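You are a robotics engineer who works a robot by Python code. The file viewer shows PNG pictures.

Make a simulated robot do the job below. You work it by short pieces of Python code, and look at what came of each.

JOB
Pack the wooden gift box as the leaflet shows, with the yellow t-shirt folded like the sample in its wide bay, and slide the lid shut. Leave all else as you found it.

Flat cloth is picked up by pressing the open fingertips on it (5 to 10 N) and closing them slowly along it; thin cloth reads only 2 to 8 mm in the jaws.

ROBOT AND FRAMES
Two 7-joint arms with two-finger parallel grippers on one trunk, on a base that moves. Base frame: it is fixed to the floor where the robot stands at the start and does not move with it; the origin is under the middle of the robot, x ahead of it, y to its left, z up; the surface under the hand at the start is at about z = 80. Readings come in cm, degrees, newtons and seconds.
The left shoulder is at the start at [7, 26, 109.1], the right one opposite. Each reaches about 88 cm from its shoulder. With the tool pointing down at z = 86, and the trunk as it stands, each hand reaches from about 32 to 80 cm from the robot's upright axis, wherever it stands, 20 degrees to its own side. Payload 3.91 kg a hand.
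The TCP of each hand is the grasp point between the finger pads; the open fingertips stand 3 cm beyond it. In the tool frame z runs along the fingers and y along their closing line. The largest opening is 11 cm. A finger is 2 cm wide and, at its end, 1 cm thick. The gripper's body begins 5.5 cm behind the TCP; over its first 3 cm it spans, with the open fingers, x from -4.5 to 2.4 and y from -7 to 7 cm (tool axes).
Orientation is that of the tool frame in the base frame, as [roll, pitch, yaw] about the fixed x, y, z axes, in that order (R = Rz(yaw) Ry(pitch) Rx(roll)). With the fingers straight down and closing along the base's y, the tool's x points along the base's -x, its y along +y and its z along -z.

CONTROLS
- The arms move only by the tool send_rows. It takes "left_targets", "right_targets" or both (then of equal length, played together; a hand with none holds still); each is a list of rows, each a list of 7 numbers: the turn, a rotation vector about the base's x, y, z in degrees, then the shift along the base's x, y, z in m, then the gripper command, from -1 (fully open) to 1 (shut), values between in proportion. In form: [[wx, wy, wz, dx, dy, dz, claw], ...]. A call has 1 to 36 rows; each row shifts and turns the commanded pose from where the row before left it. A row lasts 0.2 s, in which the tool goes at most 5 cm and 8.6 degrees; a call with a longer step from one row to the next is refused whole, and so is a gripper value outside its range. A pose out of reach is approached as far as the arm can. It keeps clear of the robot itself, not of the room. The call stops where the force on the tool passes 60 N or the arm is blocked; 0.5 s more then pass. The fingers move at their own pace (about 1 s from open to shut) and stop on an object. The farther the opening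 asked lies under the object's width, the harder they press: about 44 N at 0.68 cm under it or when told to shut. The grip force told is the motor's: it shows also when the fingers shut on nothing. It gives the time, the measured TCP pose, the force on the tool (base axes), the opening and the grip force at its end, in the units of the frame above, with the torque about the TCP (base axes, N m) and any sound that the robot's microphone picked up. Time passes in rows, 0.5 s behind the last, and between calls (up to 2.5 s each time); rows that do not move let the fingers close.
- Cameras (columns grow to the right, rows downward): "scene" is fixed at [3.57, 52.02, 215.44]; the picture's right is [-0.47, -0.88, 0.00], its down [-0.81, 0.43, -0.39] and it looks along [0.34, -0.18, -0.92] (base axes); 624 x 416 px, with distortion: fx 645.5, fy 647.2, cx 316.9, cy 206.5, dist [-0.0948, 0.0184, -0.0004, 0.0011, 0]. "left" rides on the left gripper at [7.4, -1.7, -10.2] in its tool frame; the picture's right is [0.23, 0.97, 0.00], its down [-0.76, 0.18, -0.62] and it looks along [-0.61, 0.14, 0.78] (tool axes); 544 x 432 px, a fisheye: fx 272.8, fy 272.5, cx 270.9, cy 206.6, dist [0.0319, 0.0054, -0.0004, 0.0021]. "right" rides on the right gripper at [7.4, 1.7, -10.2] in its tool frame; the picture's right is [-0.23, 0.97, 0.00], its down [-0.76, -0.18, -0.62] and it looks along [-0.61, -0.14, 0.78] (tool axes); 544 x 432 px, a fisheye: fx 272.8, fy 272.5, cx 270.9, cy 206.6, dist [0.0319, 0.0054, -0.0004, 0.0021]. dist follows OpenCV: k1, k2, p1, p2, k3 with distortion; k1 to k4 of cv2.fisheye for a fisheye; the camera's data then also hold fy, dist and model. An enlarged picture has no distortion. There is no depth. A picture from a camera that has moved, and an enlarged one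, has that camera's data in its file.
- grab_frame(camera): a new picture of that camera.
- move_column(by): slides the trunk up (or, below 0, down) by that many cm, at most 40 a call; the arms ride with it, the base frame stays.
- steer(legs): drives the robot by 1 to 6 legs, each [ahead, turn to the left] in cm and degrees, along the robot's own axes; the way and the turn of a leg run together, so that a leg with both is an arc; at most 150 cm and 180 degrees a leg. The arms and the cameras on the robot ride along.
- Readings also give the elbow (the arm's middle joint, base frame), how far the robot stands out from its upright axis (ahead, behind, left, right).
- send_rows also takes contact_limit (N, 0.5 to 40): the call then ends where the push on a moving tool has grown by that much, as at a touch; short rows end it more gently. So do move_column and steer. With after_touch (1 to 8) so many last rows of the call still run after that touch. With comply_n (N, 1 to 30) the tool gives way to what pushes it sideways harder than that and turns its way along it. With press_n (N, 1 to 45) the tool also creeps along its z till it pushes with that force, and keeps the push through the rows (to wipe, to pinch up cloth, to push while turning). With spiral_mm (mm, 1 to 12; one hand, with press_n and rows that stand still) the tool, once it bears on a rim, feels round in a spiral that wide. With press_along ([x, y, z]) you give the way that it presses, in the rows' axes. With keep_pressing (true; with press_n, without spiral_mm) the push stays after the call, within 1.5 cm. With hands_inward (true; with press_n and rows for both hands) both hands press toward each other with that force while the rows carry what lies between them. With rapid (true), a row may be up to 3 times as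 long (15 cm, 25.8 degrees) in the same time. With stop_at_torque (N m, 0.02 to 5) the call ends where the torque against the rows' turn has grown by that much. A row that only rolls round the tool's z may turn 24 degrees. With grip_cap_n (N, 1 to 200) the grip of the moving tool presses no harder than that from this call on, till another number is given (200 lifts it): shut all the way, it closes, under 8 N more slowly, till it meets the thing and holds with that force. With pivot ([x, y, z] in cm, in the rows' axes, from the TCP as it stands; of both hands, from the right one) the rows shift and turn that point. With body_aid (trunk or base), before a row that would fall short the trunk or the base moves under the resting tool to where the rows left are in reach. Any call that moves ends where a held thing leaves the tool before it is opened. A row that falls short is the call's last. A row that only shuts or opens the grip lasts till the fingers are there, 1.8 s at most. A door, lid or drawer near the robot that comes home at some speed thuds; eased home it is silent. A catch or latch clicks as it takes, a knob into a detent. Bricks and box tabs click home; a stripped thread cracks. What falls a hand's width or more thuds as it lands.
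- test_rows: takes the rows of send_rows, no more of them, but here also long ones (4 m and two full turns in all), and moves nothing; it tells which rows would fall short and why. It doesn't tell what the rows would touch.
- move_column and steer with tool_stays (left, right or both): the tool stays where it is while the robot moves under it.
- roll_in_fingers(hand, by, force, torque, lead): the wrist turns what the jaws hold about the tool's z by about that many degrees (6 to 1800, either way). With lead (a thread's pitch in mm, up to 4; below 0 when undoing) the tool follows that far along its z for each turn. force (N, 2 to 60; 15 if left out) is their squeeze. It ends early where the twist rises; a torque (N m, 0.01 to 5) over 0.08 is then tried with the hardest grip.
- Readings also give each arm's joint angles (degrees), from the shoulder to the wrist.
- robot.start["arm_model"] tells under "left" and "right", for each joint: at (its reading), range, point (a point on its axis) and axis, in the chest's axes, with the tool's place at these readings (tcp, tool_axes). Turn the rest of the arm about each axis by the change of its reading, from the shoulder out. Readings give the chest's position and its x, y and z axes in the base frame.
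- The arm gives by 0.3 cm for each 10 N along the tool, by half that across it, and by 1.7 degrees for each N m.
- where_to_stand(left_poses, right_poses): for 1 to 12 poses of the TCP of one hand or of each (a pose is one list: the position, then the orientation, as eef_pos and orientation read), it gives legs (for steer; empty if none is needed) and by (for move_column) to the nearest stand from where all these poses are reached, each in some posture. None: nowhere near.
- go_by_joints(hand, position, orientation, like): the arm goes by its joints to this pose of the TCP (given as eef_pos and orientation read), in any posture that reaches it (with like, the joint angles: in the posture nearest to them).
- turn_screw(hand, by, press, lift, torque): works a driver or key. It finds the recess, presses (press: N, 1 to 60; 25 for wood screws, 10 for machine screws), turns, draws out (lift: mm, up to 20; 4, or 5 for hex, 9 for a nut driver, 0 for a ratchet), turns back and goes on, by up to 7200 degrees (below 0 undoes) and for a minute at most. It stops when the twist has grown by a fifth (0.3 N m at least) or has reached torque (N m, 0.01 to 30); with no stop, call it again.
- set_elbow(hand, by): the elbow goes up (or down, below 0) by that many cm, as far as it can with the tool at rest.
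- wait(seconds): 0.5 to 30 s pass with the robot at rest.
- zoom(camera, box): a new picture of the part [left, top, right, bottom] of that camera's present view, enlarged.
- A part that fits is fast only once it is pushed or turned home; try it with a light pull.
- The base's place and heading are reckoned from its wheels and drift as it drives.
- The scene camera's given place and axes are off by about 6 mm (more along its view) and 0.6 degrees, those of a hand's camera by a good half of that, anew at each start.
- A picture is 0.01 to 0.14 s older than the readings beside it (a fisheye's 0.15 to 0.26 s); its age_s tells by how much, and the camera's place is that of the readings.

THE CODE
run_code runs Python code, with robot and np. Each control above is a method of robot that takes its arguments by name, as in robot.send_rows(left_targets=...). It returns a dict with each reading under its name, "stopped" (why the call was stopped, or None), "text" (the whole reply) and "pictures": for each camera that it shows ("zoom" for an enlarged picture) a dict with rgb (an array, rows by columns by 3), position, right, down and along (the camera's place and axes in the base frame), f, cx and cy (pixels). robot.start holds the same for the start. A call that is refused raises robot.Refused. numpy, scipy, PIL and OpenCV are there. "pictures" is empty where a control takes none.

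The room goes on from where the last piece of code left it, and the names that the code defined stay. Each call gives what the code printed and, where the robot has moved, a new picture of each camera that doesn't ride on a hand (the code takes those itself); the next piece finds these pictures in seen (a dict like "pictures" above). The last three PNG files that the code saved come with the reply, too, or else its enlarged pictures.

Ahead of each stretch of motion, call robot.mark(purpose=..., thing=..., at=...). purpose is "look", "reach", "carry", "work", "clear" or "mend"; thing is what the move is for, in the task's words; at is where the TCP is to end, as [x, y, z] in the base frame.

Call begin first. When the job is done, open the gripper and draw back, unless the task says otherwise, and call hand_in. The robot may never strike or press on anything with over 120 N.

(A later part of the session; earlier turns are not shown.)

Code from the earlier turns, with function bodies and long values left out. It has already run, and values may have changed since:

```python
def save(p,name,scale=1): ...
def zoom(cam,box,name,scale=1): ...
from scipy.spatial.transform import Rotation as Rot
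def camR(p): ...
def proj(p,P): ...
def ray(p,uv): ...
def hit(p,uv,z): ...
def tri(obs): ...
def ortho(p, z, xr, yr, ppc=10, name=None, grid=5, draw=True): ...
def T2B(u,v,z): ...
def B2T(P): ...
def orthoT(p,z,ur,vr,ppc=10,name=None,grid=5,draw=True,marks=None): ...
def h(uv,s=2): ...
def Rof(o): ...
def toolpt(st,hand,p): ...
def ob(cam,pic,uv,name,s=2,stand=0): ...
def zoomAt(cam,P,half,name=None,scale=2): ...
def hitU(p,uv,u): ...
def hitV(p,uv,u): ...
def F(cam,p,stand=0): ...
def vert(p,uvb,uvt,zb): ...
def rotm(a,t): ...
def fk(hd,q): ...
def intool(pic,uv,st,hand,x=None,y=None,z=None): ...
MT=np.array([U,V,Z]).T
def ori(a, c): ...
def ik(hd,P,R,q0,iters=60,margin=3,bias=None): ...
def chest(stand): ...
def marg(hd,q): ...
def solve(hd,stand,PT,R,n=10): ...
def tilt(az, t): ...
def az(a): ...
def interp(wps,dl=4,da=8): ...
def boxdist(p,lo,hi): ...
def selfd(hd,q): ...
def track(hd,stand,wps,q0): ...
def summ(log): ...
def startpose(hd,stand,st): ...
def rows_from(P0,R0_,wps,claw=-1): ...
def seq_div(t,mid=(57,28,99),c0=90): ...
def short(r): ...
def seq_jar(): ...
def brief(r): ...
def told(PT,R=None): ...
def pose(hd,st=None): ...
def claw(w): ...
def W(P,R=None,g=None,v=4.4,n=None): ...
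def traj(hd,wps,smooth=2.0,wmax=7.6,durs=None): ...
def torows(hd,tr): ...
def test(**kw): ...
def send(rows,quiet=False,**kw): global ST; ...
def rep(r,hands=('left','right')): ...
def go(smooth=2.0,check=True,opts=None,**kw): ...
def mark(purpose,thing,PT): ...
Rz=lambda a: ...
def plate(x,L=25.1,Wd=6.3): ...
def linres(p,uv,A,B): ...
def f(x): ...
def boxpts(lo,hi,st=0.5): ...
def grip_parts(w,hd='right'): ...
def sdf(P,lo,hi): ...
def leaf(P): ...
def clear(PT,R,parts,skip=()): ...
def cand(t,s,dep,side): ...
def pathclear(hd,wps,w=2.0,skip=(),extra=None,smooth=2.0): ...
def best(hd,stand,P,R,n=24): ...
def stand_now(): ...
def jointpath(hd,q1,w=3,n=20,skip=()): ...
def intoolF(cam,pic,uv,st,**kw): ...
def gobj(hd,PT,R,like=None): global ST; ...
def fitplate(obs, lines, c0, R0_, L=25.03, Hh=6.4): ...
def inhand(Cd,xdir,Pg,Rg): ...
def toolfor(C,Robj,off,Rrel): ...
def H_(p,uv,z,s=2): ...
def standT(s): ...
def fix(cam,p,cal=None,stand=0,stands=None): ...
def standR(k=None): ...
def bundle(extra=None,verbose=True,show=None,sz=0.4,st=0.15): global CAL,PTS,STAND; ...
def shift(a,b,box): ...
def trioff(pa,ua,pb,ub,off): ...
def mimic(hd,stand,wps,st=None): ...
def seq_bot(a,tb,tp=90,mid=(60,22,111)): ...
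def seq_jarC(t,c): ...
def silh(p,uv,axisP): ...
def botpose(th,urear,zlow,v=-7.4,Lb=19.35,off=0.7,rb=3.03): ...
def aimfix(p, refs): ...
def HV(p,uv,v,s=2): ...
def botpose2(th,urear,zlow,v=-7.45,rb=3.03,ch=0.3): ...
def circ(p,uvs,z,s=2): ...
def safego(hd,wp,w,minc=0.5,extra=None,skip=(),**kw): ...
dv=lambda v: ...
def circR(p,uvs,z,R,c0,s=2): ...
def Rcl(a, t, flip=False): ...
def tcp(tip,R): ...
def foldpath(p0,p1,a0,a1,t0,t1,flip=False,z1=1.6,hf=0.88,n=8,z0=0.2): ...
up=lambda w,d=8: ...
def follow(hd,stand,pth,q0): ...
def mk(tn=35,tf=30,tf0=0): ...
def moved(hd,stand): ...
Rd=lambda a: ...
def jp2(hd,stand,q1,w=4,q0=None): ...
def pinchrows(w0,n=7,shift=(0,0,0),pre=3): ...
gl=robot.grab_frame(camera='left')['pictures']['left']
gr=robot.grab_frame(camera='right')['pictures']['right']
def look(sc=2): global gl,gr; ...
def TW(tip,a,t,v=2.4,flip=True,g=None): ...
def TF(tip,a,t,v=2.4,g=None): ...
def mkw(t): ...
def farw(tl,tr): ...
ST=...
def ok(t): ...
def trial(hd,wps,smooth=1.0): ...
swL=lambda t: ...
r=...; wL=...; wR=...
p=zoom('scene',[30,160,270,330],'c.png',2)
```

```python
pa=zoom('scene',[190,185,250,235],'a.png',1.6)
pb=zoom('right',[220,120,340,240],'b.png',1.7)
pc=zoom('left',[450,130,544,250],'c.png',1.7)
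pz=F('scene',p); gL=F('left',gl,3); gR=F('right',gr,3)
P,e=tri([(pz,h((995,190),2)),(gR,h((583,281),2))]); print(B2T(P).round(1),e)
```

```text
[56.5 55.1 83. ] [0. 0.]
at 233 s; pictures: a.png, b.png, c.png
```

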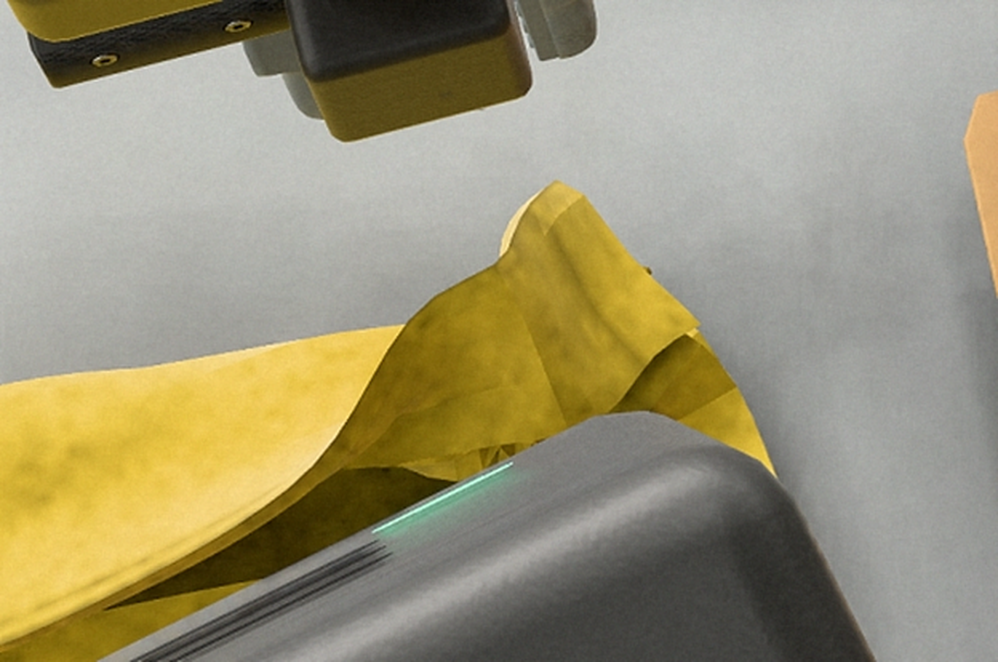

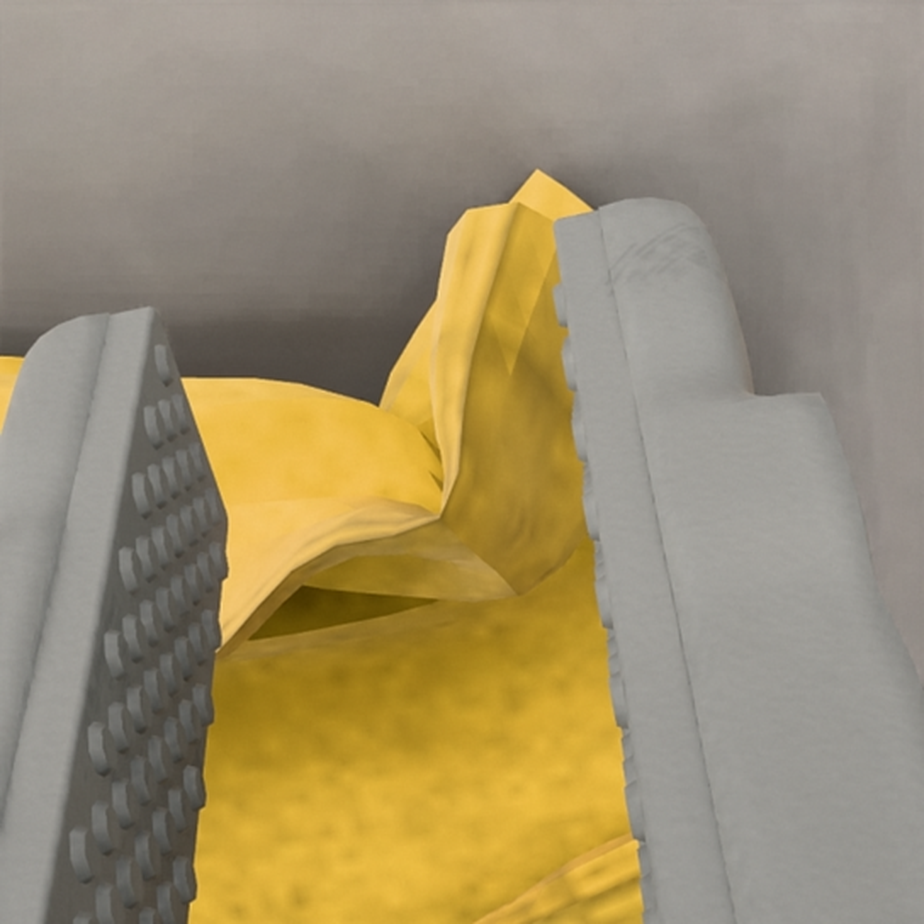

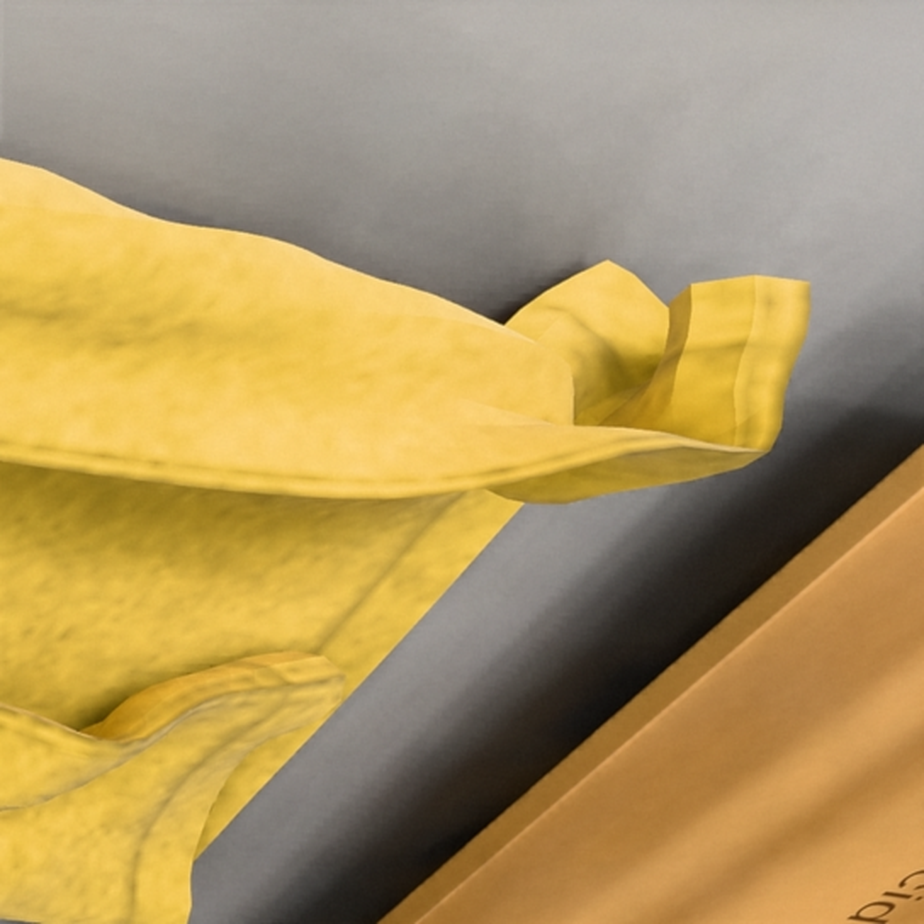

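```python
A=F('scene',pa); Bq=F('right',pb,3); Cq=F('left',pc,3)
for nm,obs in (('top corner',[(Bq,h((470,208),1.7)),(Cq,h((808,282),1.7))]),('top corner+scene',[(Bq,h((470,208),1.7)),(Cq,h((808,282),1.7)),(A,h((556,181),1.6))]),('kink',[(Bq,h((441,516),1.7)),(Cq,h((765,452),1.7))]),('low peak',[(Bq,h((538,170),1.7)),(Cq,h((608,261),1.7))]),('bottom',[(Bq,h((515,595),1.7)),(Cq,h((560,503),1.7))])):
    P,e=tri(obs); print(nm,B2T(P).round(1),e)
for uv in ((175,421),(500,326),(780,264),(935,240)): print('far',B2T(hit(pz,h(uv,2),81.2)).round(1))
for uv in ((180,750),(480,703),(740,658)): print('near',B2T(hit(pz,h(uv,2),80.7)).round(1))
for uv in ((944,538),(830,546),(1026,388)): print('L',B2T(hit(gL,h(uv,2),80.7)).round(1))
```

```text
top corner [56.3 55.8 83.4] [0.19 0.19]
top corner+scene [56.3 55.5 83.3] [0.38 0.24 0.41]
kink [53.9 56.6 85.2] [0.13 0.13]
low peak [55.6 55.1 80.3] [0.17 0.17]
bottom [51.9 56.2 83.3] [0.13 0.13]
far [56.6 94.2 81.2]
far [57.1 78.9 81.2]
far [56.5 65.7 81.2]
far [55.6 58.4 81.2]
near [41.2 96.1 80.7]
near [39.6 82.9 80.7]
near [38.3 71.4 80.7]
L [37.7 51.7 80.7]
L [36.7 62.2 80.7]
L [50.6 53.2 80.7]
at 233 s; pictures: none, as the robot has not moved
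```

```python
wR=[TW((60.3,55.8,85.5),180,16,3,g=claw(1.8)),TW((59.3,55.7,82.7),180,25,1.6),TW((55.5,55.7,82.8),180,28,1.4),TW((51.5,55.6,82.4),180,28,1.4),TW((47.6,55.4,82.0),180,22,1.5),TW((46.5,55.4,88),180,8,3)]
print(pathclear('right',wR,1.8))
mark('work','yellow t-shirt, smooth the hem corner',wR[-1]['P'])
r=go(right=wR,smooth=1.2)
look()
pc=zoom('left',[440,150,544,290],'c.png',1.7)
```

```text
(18, [((1.55, 'fing', 'table'), 14), ((1.62, 'fing', 'table'), 13), ((1.74, 'fing', 'table'), 12)])
NOT SENT: right hand would fall short: row 6 (row 6: joint 3 at its end (1 is at the shoulder); short by 1.0 cm and 3.0 degrees; another posture of the arm reaches the last pose; with body_aid the robot looks for a place from which the rows are in reach)
at 233 s; pictures: scene, a.png, b.png, c.png
```

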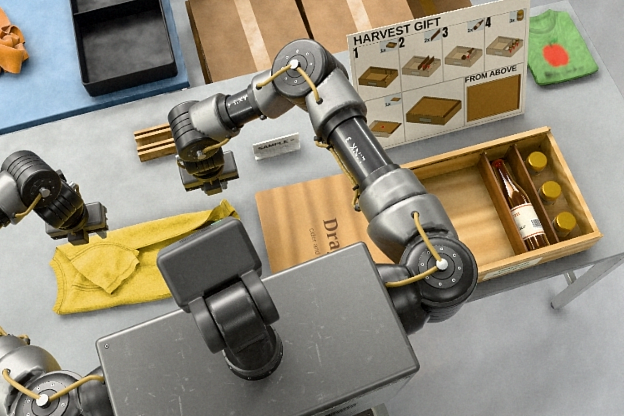

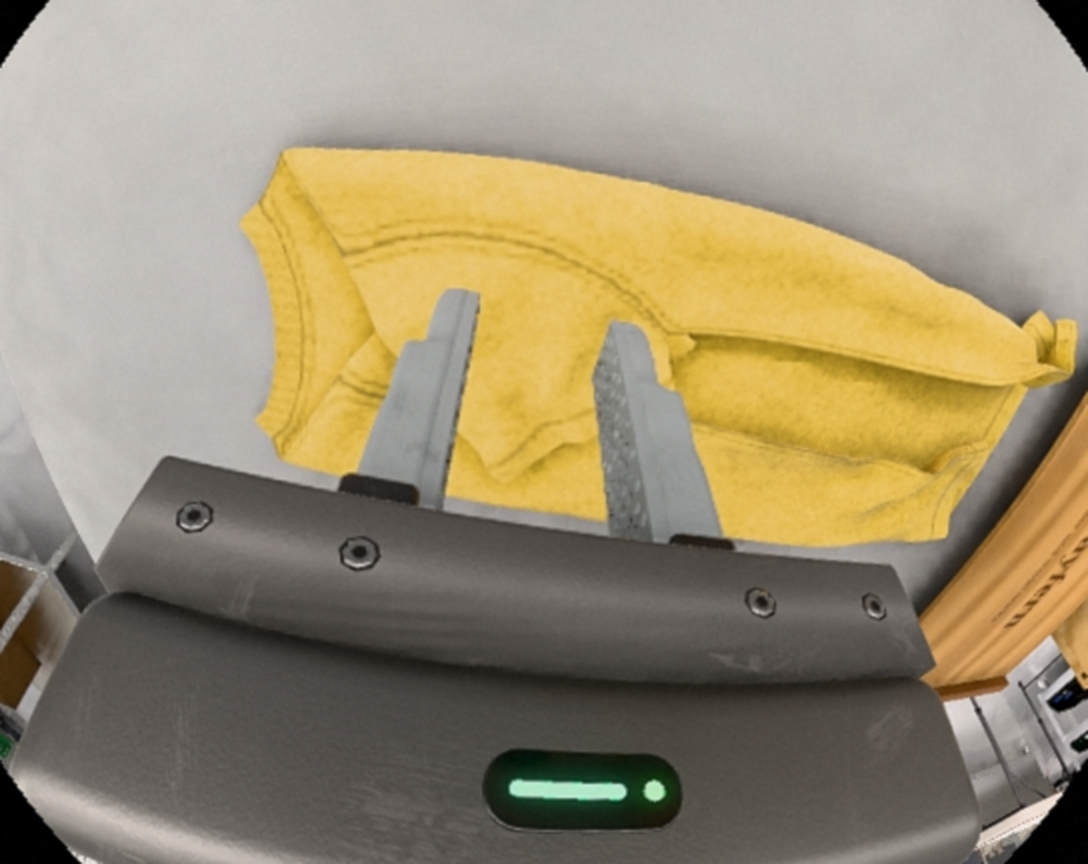

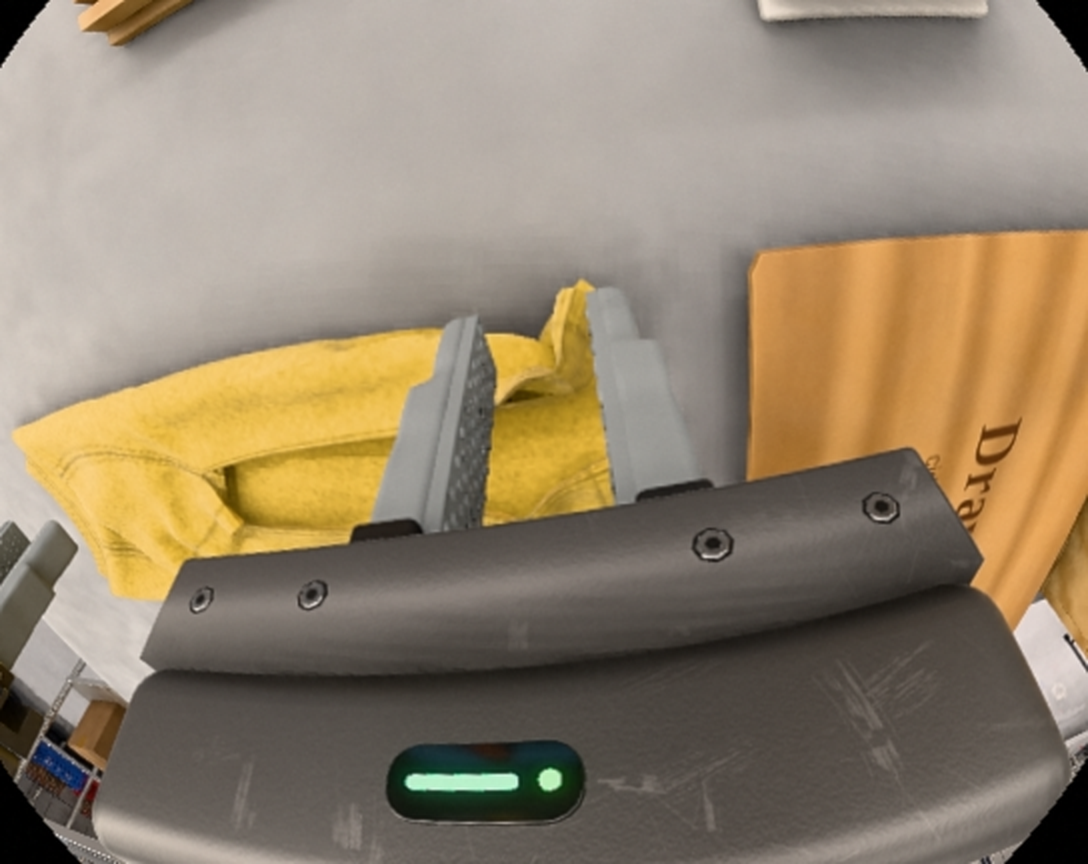

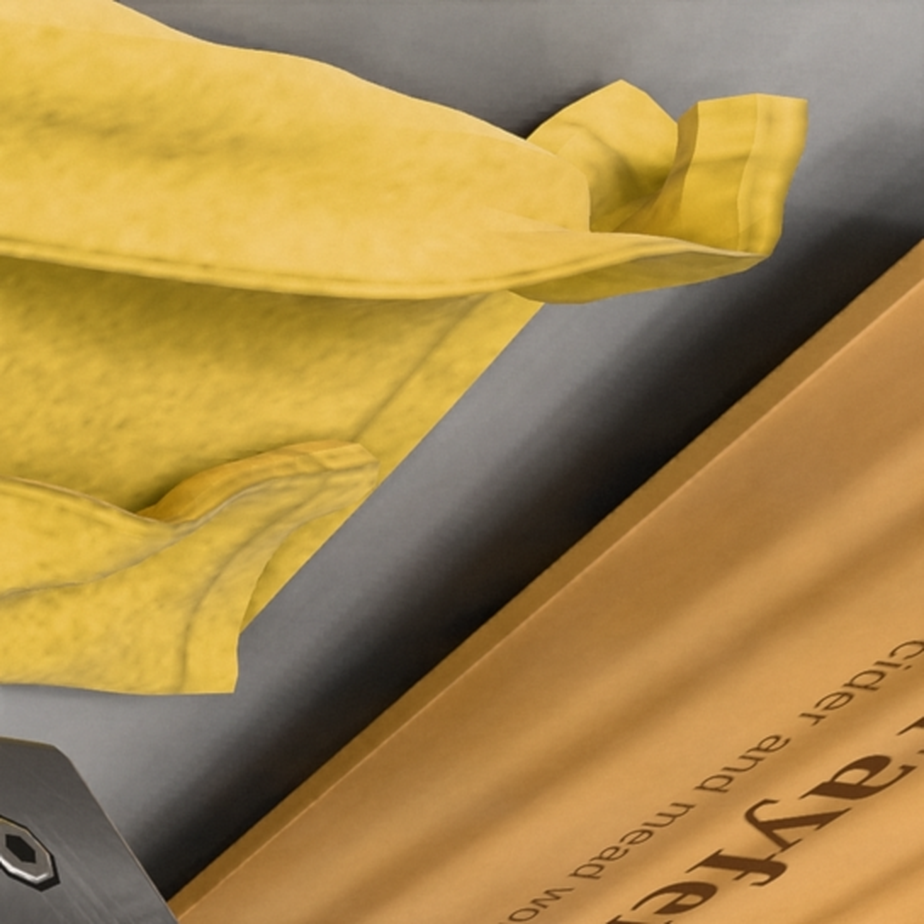

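```python
wR=[TW((60.3,55.8,85.5),180,10,3,g=claw(1.8)),TW((59.3,55.7,82.7),180,15,1.6),TW((55.5,55.7,82.8),180,22,1.4),TW((51.5,55.6,82.4),180,24,1.4),TW((47.6,55.4,82.0),180,20,1.5),TW((46.5,55.4,88),180,8,3)]
r=go(right=wR,smooth=1.2)
if r:
    look()
    pc=zoom('left',[440,150,544,290],'c.png',1.7)
```

```text
stopped: None | t 237.1 chest z 130.6
right T [46.86 55.41 90.56] z [-0.134  0.001 -0.991] x [ 0.991 -0.002 -0.134] F [-0.1 -0.   0. ] M [-0.01 -0.02 -0.01] w 1.78 g 0.1 
   q [84.9, 2.4, -111.9, 95.9, -67.3, 0.5, 8.6] el [ 50.  35. 126.]
   right joints allow a turn about the tool's z of : [160.0, -190.0]
at 237 s; pictures: scene, a.png, b.png, c.png
```

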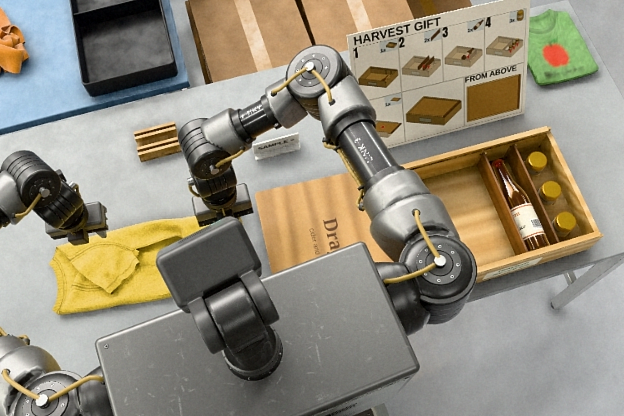

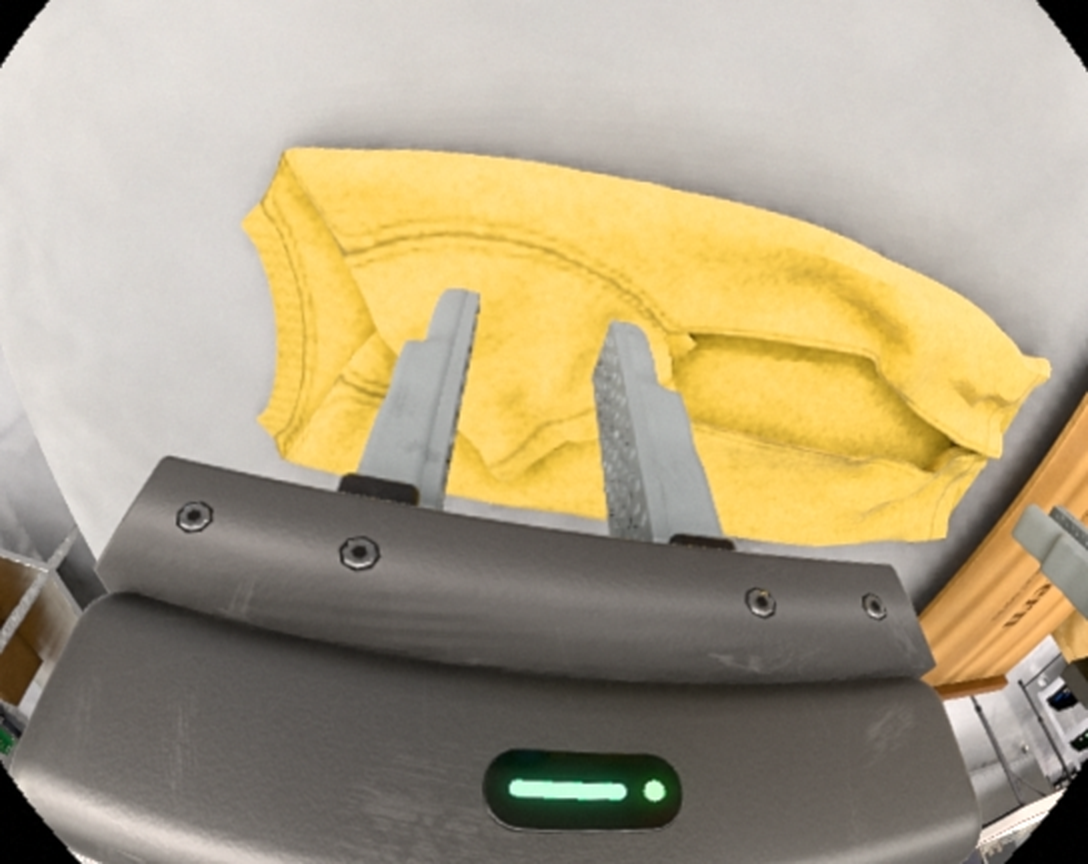

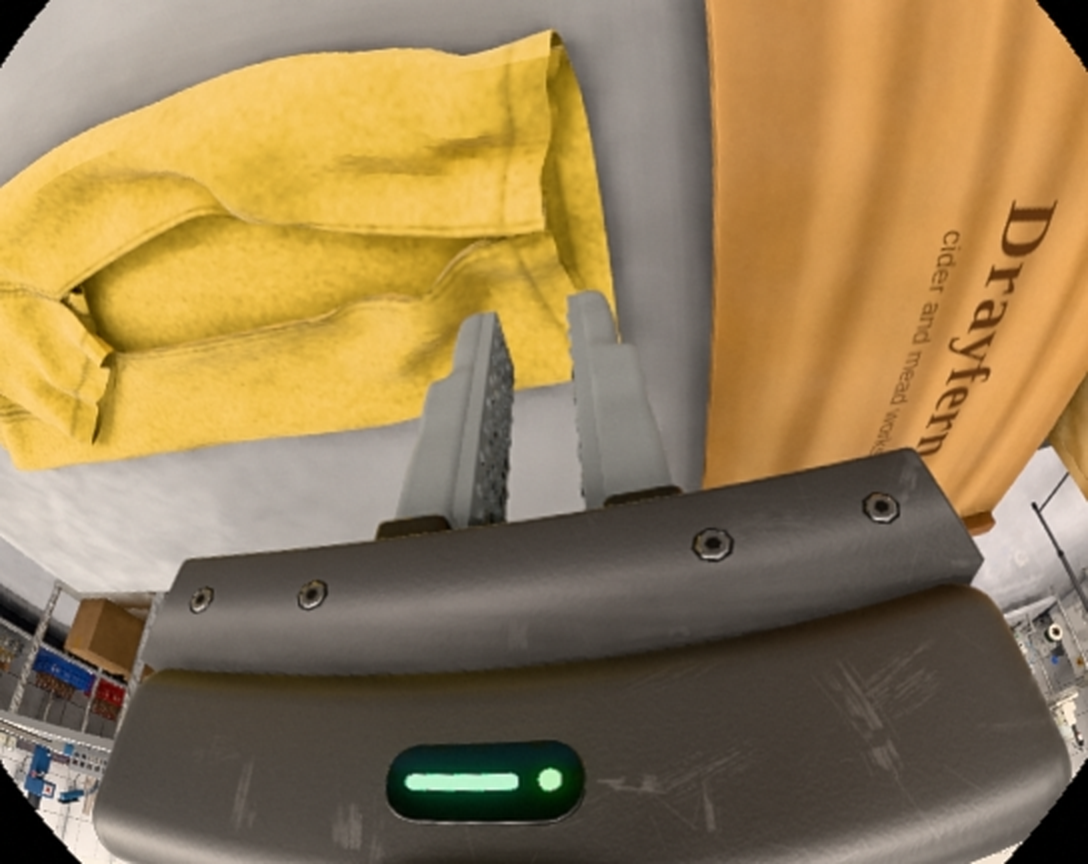

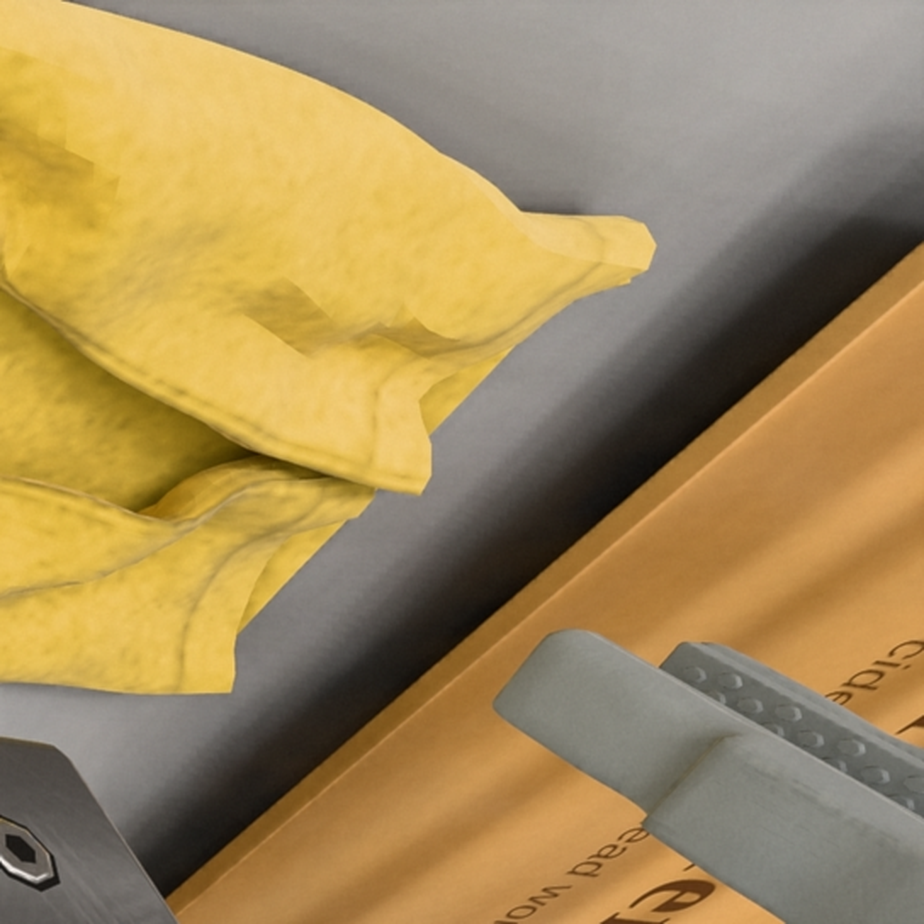

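```python
gL=F('left',gl,3); gR=F('right',gr,3)
orthoT(gL,81,(30,65),(45,102),16,'a.png'); orthoT(gR,81,(30,65),(45,102),16,'b.png')
for nm,ul,ur in (('far hem corner',(1048,360),(556,32)),('far flap corner',(1000,457),(543,232))):
    P,e=tri([(gL,h(ul,2)),(gR,h(ur,2))]); print(nm,B2T(P).round(1),e)
```

```text
far hem corner [53.2 53.2 81.1] [0.11 0.11]
far flap corner [47.  55.1 82.9] [0.05 0.05]
at 237 s; pictures: a.png, b.png
```

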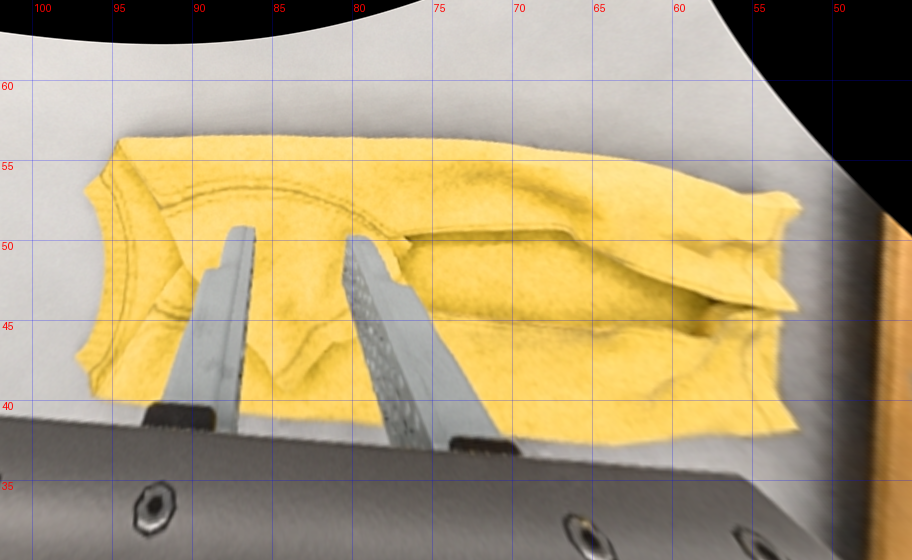

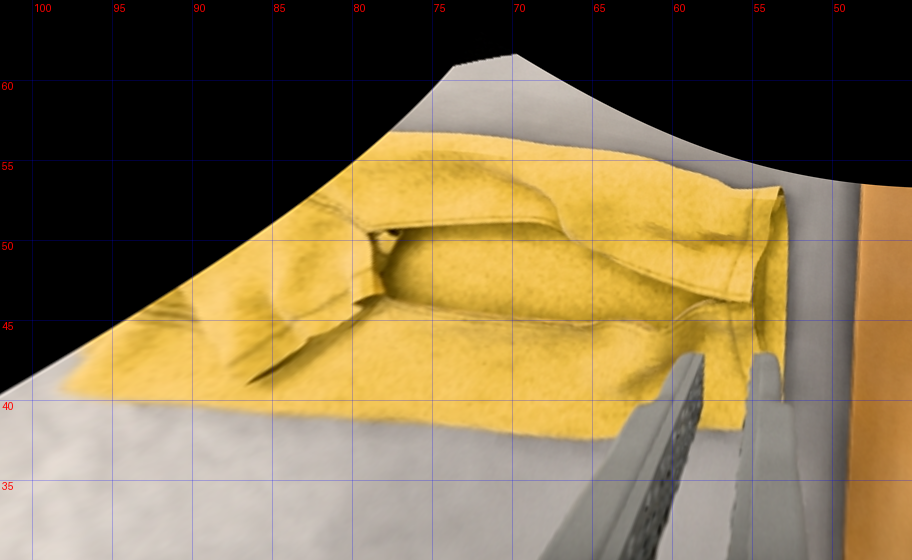

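```python
def RT(tu,tv,cam,yaw=0):
    # fingers lean tu deg toward +U and tv deg toward +V; camera on side cam(+1:+U)
    R=Rot.from_rotvec(np.radians(tv)*np.array([1,0,0])).as_matrix()@Rot.from_rotvec(np.radians(-tu)*np.array([0,1,0])).as_matrix()
    Rzz=Rot.from_rotvec([0,0,np.radians(yaw)]).as_matrix()
    return ori(Rzz@R@np.array([0,0,-1.]),Rzz@R@np.array([cam,0,0.]))
def half(u0,u1,tu,cam,tv1=-15):
    pts=[(57,80.8),(61,88),(68,93),(76,94),(84,91),(90.5,84)]; out=[]
    for v,zz in pts:
        s=(v-57)/33.5; R=RT(tu,tv1*s,cam); out.append((tcp((u0+(u1-u0)*s,v,zz),R),R))
    return out
print((MT.T@RT(20,-15,1)).round(2))
qL=ST['left_joint angles']; qR=ST['right_joint angles']
for base in ((5,54.3),):
  for hdg in (25,35,45,55):
    for adv in (0,8):
      for cz in (124,130.5):
        s=(base[0]+adv*np.cos(np.radians(hdg)),base[1]+adv*np.sin(np.radians(hdg)),hdg,cz)
        a=follow('left',s,half(40,42.5,18,1),qL); b=follow('right',s,half(51.2,53.7,-10,1),qR)
        print(np.round(s),'L',np.round(a[1]).astype(int),'R',np.round(b[1]).astype(int))
```

```text
[[ 0.94 -0.    0.34]
 [ 0.09 -0.97 -0.24]
 [ 0.33  0.26 -0.91]]
[  5.  54.  25. 124.] L [-1  4 18 16 21 30] R [ 19  18  18  13  -6 -16]
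[  5.  54.  25. 130.] L [ 3  6 18 21 27 35] R [ 20  18  17  12  -4 -10]
[ 12.  58.  25. 124.] L [-4 -2  6  0  5 17] R [19 19 20 18 -1 -6]
[ 12.  58.  25. 130.] L [-2 -2  6  7 12 26] R [20 18 19 17 -1 -7]
[  5.  54.  35. 124.] L [-2 -1 12 24 26 30] R [19 17 18 17  8 -4]
[  5.  54.  35. 130.] L [-1  3 13 23 27 33] R [21 17 17 16  5 -5]
[ 12.  59.  35. 124.] L [-5 -4  3 12 15 27] R [14 11 19 19 16 -1]
[ 12.  59.  35. 130.] L [-2 -3  3 17 22 33] R [21 17 18 18 15 -2]
[  5.  54.  45. 124.] L [-4 -3  5 19 27 30] R [19 15 16 16 14 -2]
[  5.  54.  45. 130.] L [ 3  3  3 -2 -4 -3] R [23 16 16 16 14 -4]
[ 11.  60.  45. 124.] L [ 3 -1 -4 -4 -5 -6] R [ 7  3 10 17 17 14]
[ 11.  60.  45. 130.] L [ 3  5  0 -1 -3 -4] R [18 11 16 17 17 13]
[  5.  54.  55. 124.] L [ -7  -8 -10 -10  -9  -4] R [14 10 13 14 14 13]
[  5.  54.  55. 130.] L [-1 -1 -2 -4 -5  3] R [24 15 14 15 15 13]
[ 10.  61.  55. 124.] L [-2 -3 -3 -4 -5 -6] R [ 3 -2  0 16 16 15]
[ 10.  61.  55. 130.] L [-1 -1  3 -2 -4 -4] R [14  5  7 15 16 15]
at 237 s; pictures: none, as the robot has not moved
```

```python
import itertools,time
t0=time.time(); res=[]
def colok(s):
    u,v,hd_,_=s; c,sn_=np.cos(np.radians(hd_)),np.sin(np.radians(hd_))
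    return max(u+x*c-y*sn_ for x in (-7,-22) for y in (-10,10))<15
for u,v,hdg,cz in itertools.product((3,8,13),(54,60,66,72),(0,15,30,45),(130.5,137)):
    s=(u,v,hdg,cz)
    if not colok(s): continue
    for nm,(hn,hf) in (('Lnear',('left','right')),('Rnear',('right','left'))):
        q={'left':qL,'right':qR}
        b=follow(hf,s,half(51.2,53.7,-12,1,0),q[hf])
        if b[0]<5: continue
        a=follow(hn,s,half(40,42.5,14,1,0),q[hn])
        res.append((round(min(a[0],b[0]),1),s,nm,np.round(a[1]).astype(int).tolist(),np.round(b[1]).astype(int).tolist(),a[2][0].tolist(),a[2][-1].tolist()))
for x in sorted(res,reverse=True)[:14]: print(x)
print(time.time()-t0)
```

```text
(np.float64(3.0), (8, 54, 45, 137), 'Lnear', [4, 5, 5, 3, 3, 14], [29, 20, 19, 20, 20, 15], [27.0, -19.0, -83.0, 71.0, -61.0, -72.0, -79.0], [24.0, -6.0, -19.0, 76.0, -70.0, -82.0, -134.0])
(np.float64(-0.2), (8, 60, 45, 137), 'Lnear', [0, 4, 4, 4, 4, 14], [32, 20, 18, 19, 20, 21], [12.0, -20.0, -84.0, 72.0, -4.0, -82.0, -136.0], [18.0, -9.0, -24.0, 81.0, -65.0, -86.0, -133.0])
(np.float64(-0.3), (13, 66, 30, 137), 'Lnear', [3, 8, 3, 0, 9, 16], [26, 18, 18, 20, 20, 19], [17.0, -20.0, -85.0, 73.0, -48.0, -85.0, -76.0], [-4.0, -7.0, -13.0, 108.0, -54.0, -94.0, -145.0])
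(np.float64(-0.3), (8, 66, 30, 137), 'Lnear', [0, 6, 7, 4, 9, 16], [26, 18, 18, 19, 20, 17], [14.0, -20.0, -84.0, 71.0, -4.0, -84.0, -121.0], [5.0, -7.0, -17.0, 99.0, -52.0, -93.0, -141.0])
(np.float64(-1.2), (13, 72, 15, 137), 'Lnear', [3, 8, -1, -1, 6, 22], [23, 18, 18, 19, 19, 7], [16.0, -20.0, -83.0, 72.0, -29.0, -88.0, -81.0], [-7.0, 10.0, -34.0, 118.0, -14.0, -93.0, -146.0])
(np.float64(-1.3), (3, 54, 45, 130.5), 'Lnear', [-1, 0, 0, -1, -1, 5], [24, 17, 17, 18, 19, 19], [13.0, -20.0, -74.0, 81.0, 7.0, -91.0, -157.0], [27.0, -18.0, -7.0, 74.0, -67.0, -95.0, -146.0])
(np.float64(-1.9), (8, 60, 45, 130.5), 'Lnear', [0, 3, -2, -2, -1, 3], [23, 15, 17, 19, 20, 21], [11.0, -20.0, -82.0, 84.0, -6.0, -93.0, -136.0], [12.0, -20.0, -13.0, 94.0, -50.0, -102.0, -161.0])
(np.float64(-2.1), (8, 54, 45, 130.5), 'Lnear', [3, 3, -2, -2, -2, 3], [23, 18, 18, 19, 20, 20], [10.0, -20.0, -62.0, 85.0, -54.0, -96.0, -108.0], [16.0, -20.0, -2.0, 90.0, -54.0, -102.0, -167.0])
(np.float64(-2.5), (8, 60, 30, 130.5), 'Lnear', [-2, -3, 3, 14, 19, 22], [21, 18, 19, 20, 19, 6], [46.0, -20.0, -96.0, 83.0, -81.0, -56.0, -25.0], [76.0, 18.0, -110.0, 108.0, -62.0, -32.0, -35.0])
(np.float64(-2.6), (13, 72, 30, 137), 'Lnear', [-3, 3, 5, 0, 8, 21], [30, 18, 17, 19, 20, 21], [9.0, -20.0, -96.0, 73.0, 19.0, -84.0, -132.0], [-1.0, -0.0, -35.0, 108.0, -33.0, -94.0, -142.0])
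(np.float64(-2.9), (3, 66, 30, 130.5), 'Lnear', [-3, -2, -1, -2, 0, 9], [22, 16, 17, 19, 19, 18], [16.0, -20.0, -82.0, 80.0, 15.0, -89.0, -141.0], [10.0, -14.0, -16.0, 100.0, -38.0, -103.0, -156.0])
(np.float64(-3.3), (13, 60, 30, 130.5), 'Lnear', [-3, -3, -1, 11, 16, 20], [21, 18, 20, 21, 20, 9], [49.0, -20.0, -105.0, 93.0, -81.0, -52.0, -10.0], [75.0, 21.0, -112.0, 117.0, -64.0, -37.0, -29.0])
(np.float64(-3.3), (3, 66, 30, 137), 'Lnear', [-3, -1, 5, 7, 9, 16], [26, 18, 18, 19, 19, 11], [15.0, -20.0, -78.0, 69.0, 0.0, -81.0, -130.0], [14.0, -7.0, -21.0, 88.0, -56.0, -89.0, -132.0])
(np.float64(-3.5), (3, 60, 45, 130.5), 'Lnear', [-4, -3, -1, -1, -1, 3], [25, 16, 16, 18, 19, 20], [12.0, -20.0, -83.0, 81.0, 11.0, -88.0, -152.0], [22.0, -20.0, -15.0, 80.0, -59.0, -97.0, -146.0])
7.479552268981934
at 237 s; pictures: none, as the robot has not moved
```

```python
def hemw(v0=55.6,t1=50):
    return [TF((46,v0,80.9),-88,0),TF((46.2,v0+4.5,87.5),-88,t1*0.35),TF((46.6,v0+11,91.5),-88,t1*0.6),TF((47.1,v0+19,92.6),-88,t1*0.85),TF((47.6,v0+26.5,90.3),-88,t1),TF((48,v0+31.5,86),-88,t1),TF((48.2,v0+33.5,84.5),-88,t1)]
apL=[W((49,68,93),Rd(-50),claw(5)),W((46,56,88),Rd(-88))]
for t1 in (50,60):
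    print(trial('left',apL+hemw(t1=t1))[:200])
# right hand: where it waits, and the later grip on the fold edge
for camu in (1,-1):
    for el in (35,45):
        Rg=ori((0,np.cos(np.radians(el)),-np.sin(np.radians(el))),(camu,0,0))
        print(camu,el,best('right',stand_now(),tcp((47.3,76,83),Rg),Rg))
```

```text
left hand would fall short: row 9, 10, 11, 12 (row 9: the arm would meet the other arm; short by 2.3 cm and 7.0 degrees; another posture of the arm reaches the last pose; with body_aid the robot looks
left hand would fall short: row 9, 10, 11, 12 (row 9: the arm would meet the other arm; short by 2.4 cm and 7.0 degrees; another posture of the arm reaches the last pose; with body_aid the robot looks
1 35 [(31, [49, 8, -91, 81, -22, -10, -40], [43, 30, 106]), (19, [22, -4, -36, 75, -55, -31, -78], [30, 35, 97])]
1 45 [(27, [51, 4, -87, 80, -35, -18, -36], [44, 32, 107]), (21, [31, -2, -51, 77, -55, -35, -61], [35, 35, 99])]
-1 35 [(31, [44, 8, -81, 80, -29, -12, 133], [41, 30, 104])]
-1 45 [(27, [44, 4, -75, 79, -42, -23, 136], [41, 32, 104]), (14, [24, -9, -34, 75, -61, -45, 106], [31, 38, 98])]
at 237 s; pictures: scene
```

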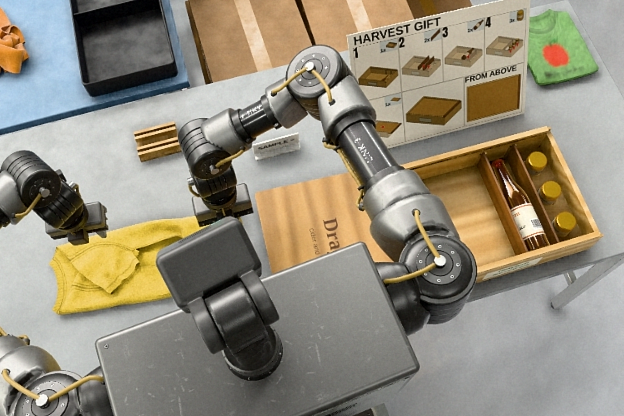

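```python
def RV(el,cam=(1,0,0),a=90): return ori((np.cos(np.radians(el))*np.cos(np.radians(a)),np.cos(np.radians(el))*np.sin(np.radians(a)),-np.sin(np.radians(el))),cam)
wR=[W((45.5,44,95),RV(65),claw(4)),W((45,34,95),RV(42),claw(6.5))]
wL=[W((49,70,93),Rd(-50),claw(5)),W((46,56,88),Rd(-88))]
print(pathclear('right',wR,6.5))
print(test(left=wL+hemw(),right=wR+[W(None)]*7)[:300])
mark('reach','yellow t-shirt, middle of the hem',(46,55.6,83.4))
r=go(left=wL,right=wR)
if r: look()
```

```text
(9, [((5.24, 'fing', 'lid'), 1), ((5.79, 'fing', 'lid'), 2), ((6.48, 'body', 'leftw'), 9)])
every row is in reach
stopped: None | t 240.2 chest z 130.56
left T [45.91 55.94 88.06] z [ 0.002 -0.001 -1.   ] x [ 0.035 -0.999  0.002] F [ 0.1  0.1 -0.2] M [-0.02  0.03 -0.01] w 5.02 g 0.1 
   q [82.0, -5.9, -113.7, 92.9, -67.4, -9.0, -84.7] el [ 46.  78. 124.]
right T [44.96 33.96 94.96] z [-0.004  0.745 -0.668] x [ 1.     0.005 -0.   ] F [-0.3  0.  -0.2] M [ 0.05 -0.05 -0.01] w 6.37 g 0.0 
   q [69.9, 67.5, -104.7, 121.6, -26.7, 7.4, -40.7] el [ 32.  -2. 124.]
   left joints allow a turn about the tool's z of : [100.0, -260.0]
   right joints allow a turn about the tool's z of : [210.0, -130.0]
at 240 s; pictures: scene, a.png, b.png
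```

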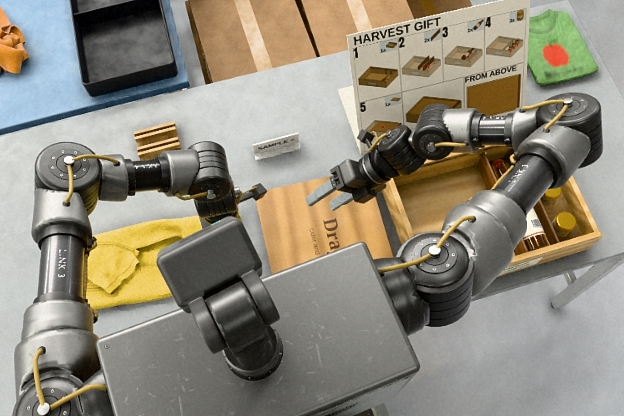

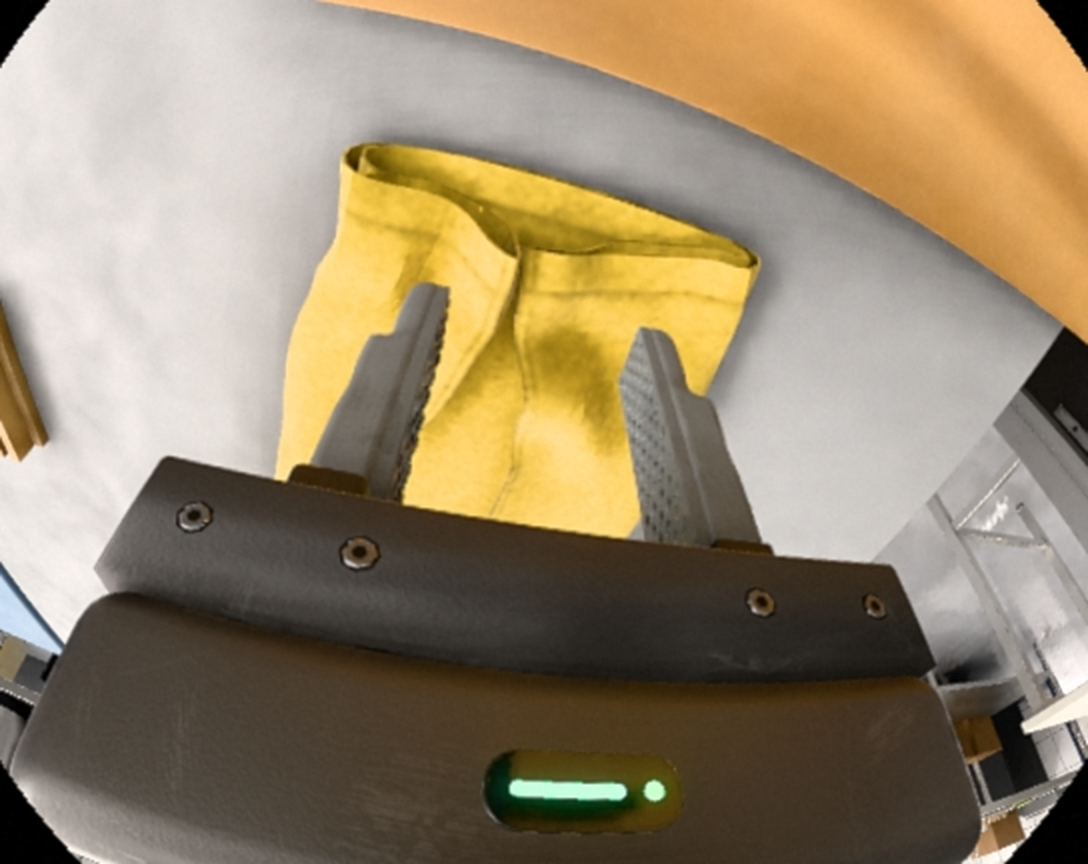

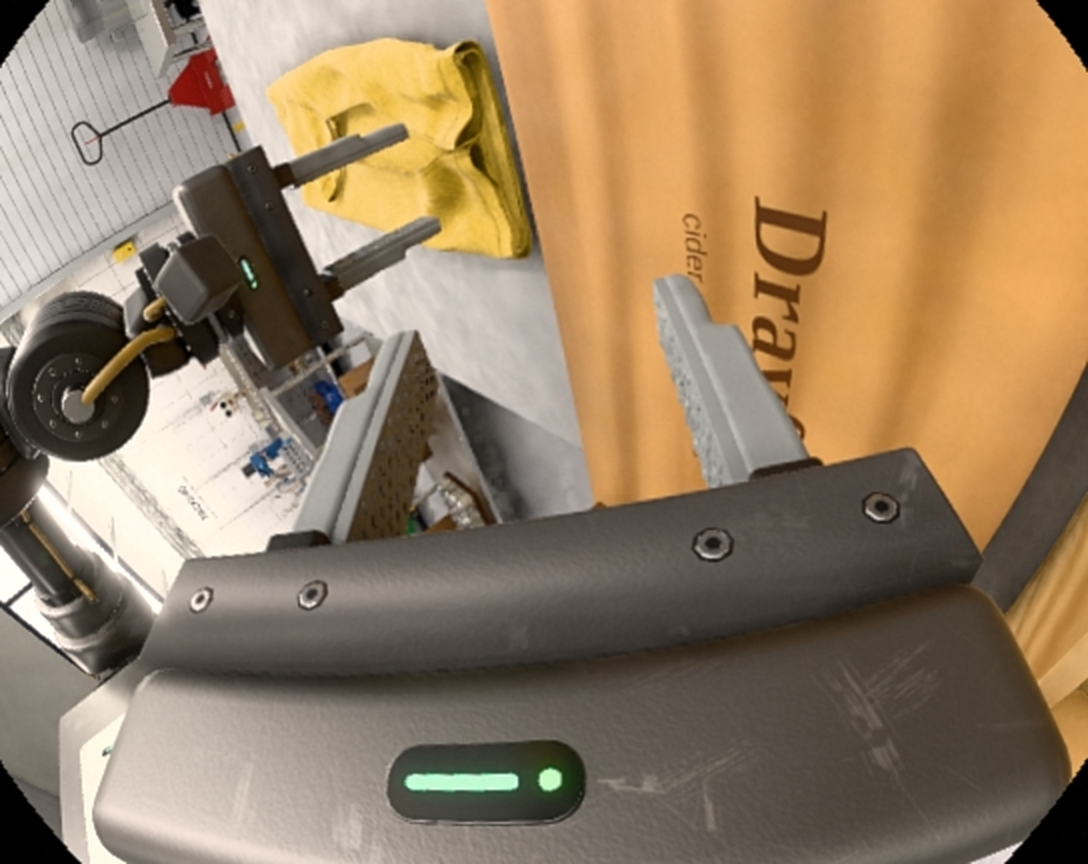

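```python
pb=zoom('right',[190,10,280,140],'b.png',1.7)
pa=zoom('left',[160,60,390,220],'a.png',1.7)
gL=F('left',gl,3); gR=F('right',gr,3)
for nm,ul,ur in (('flap corner',(518,257),(450,150)),('far',(358,146),(470,42)),('near',(758,262),(527,256))):
    P,e=tri([(gL,h(ul,2)),(gR,h(ur,2))]); print(nm,B2T(P).round(1),e)
```

```text
flap corner [47.1 54.9 83.2] [0.11 0.11]
far [53.1 53.2 80.7] [0.18 0.18]
near [38.7 53.6 80.7] [0.15 0.15]
at 240 s; pictures: b.png, a.png
```

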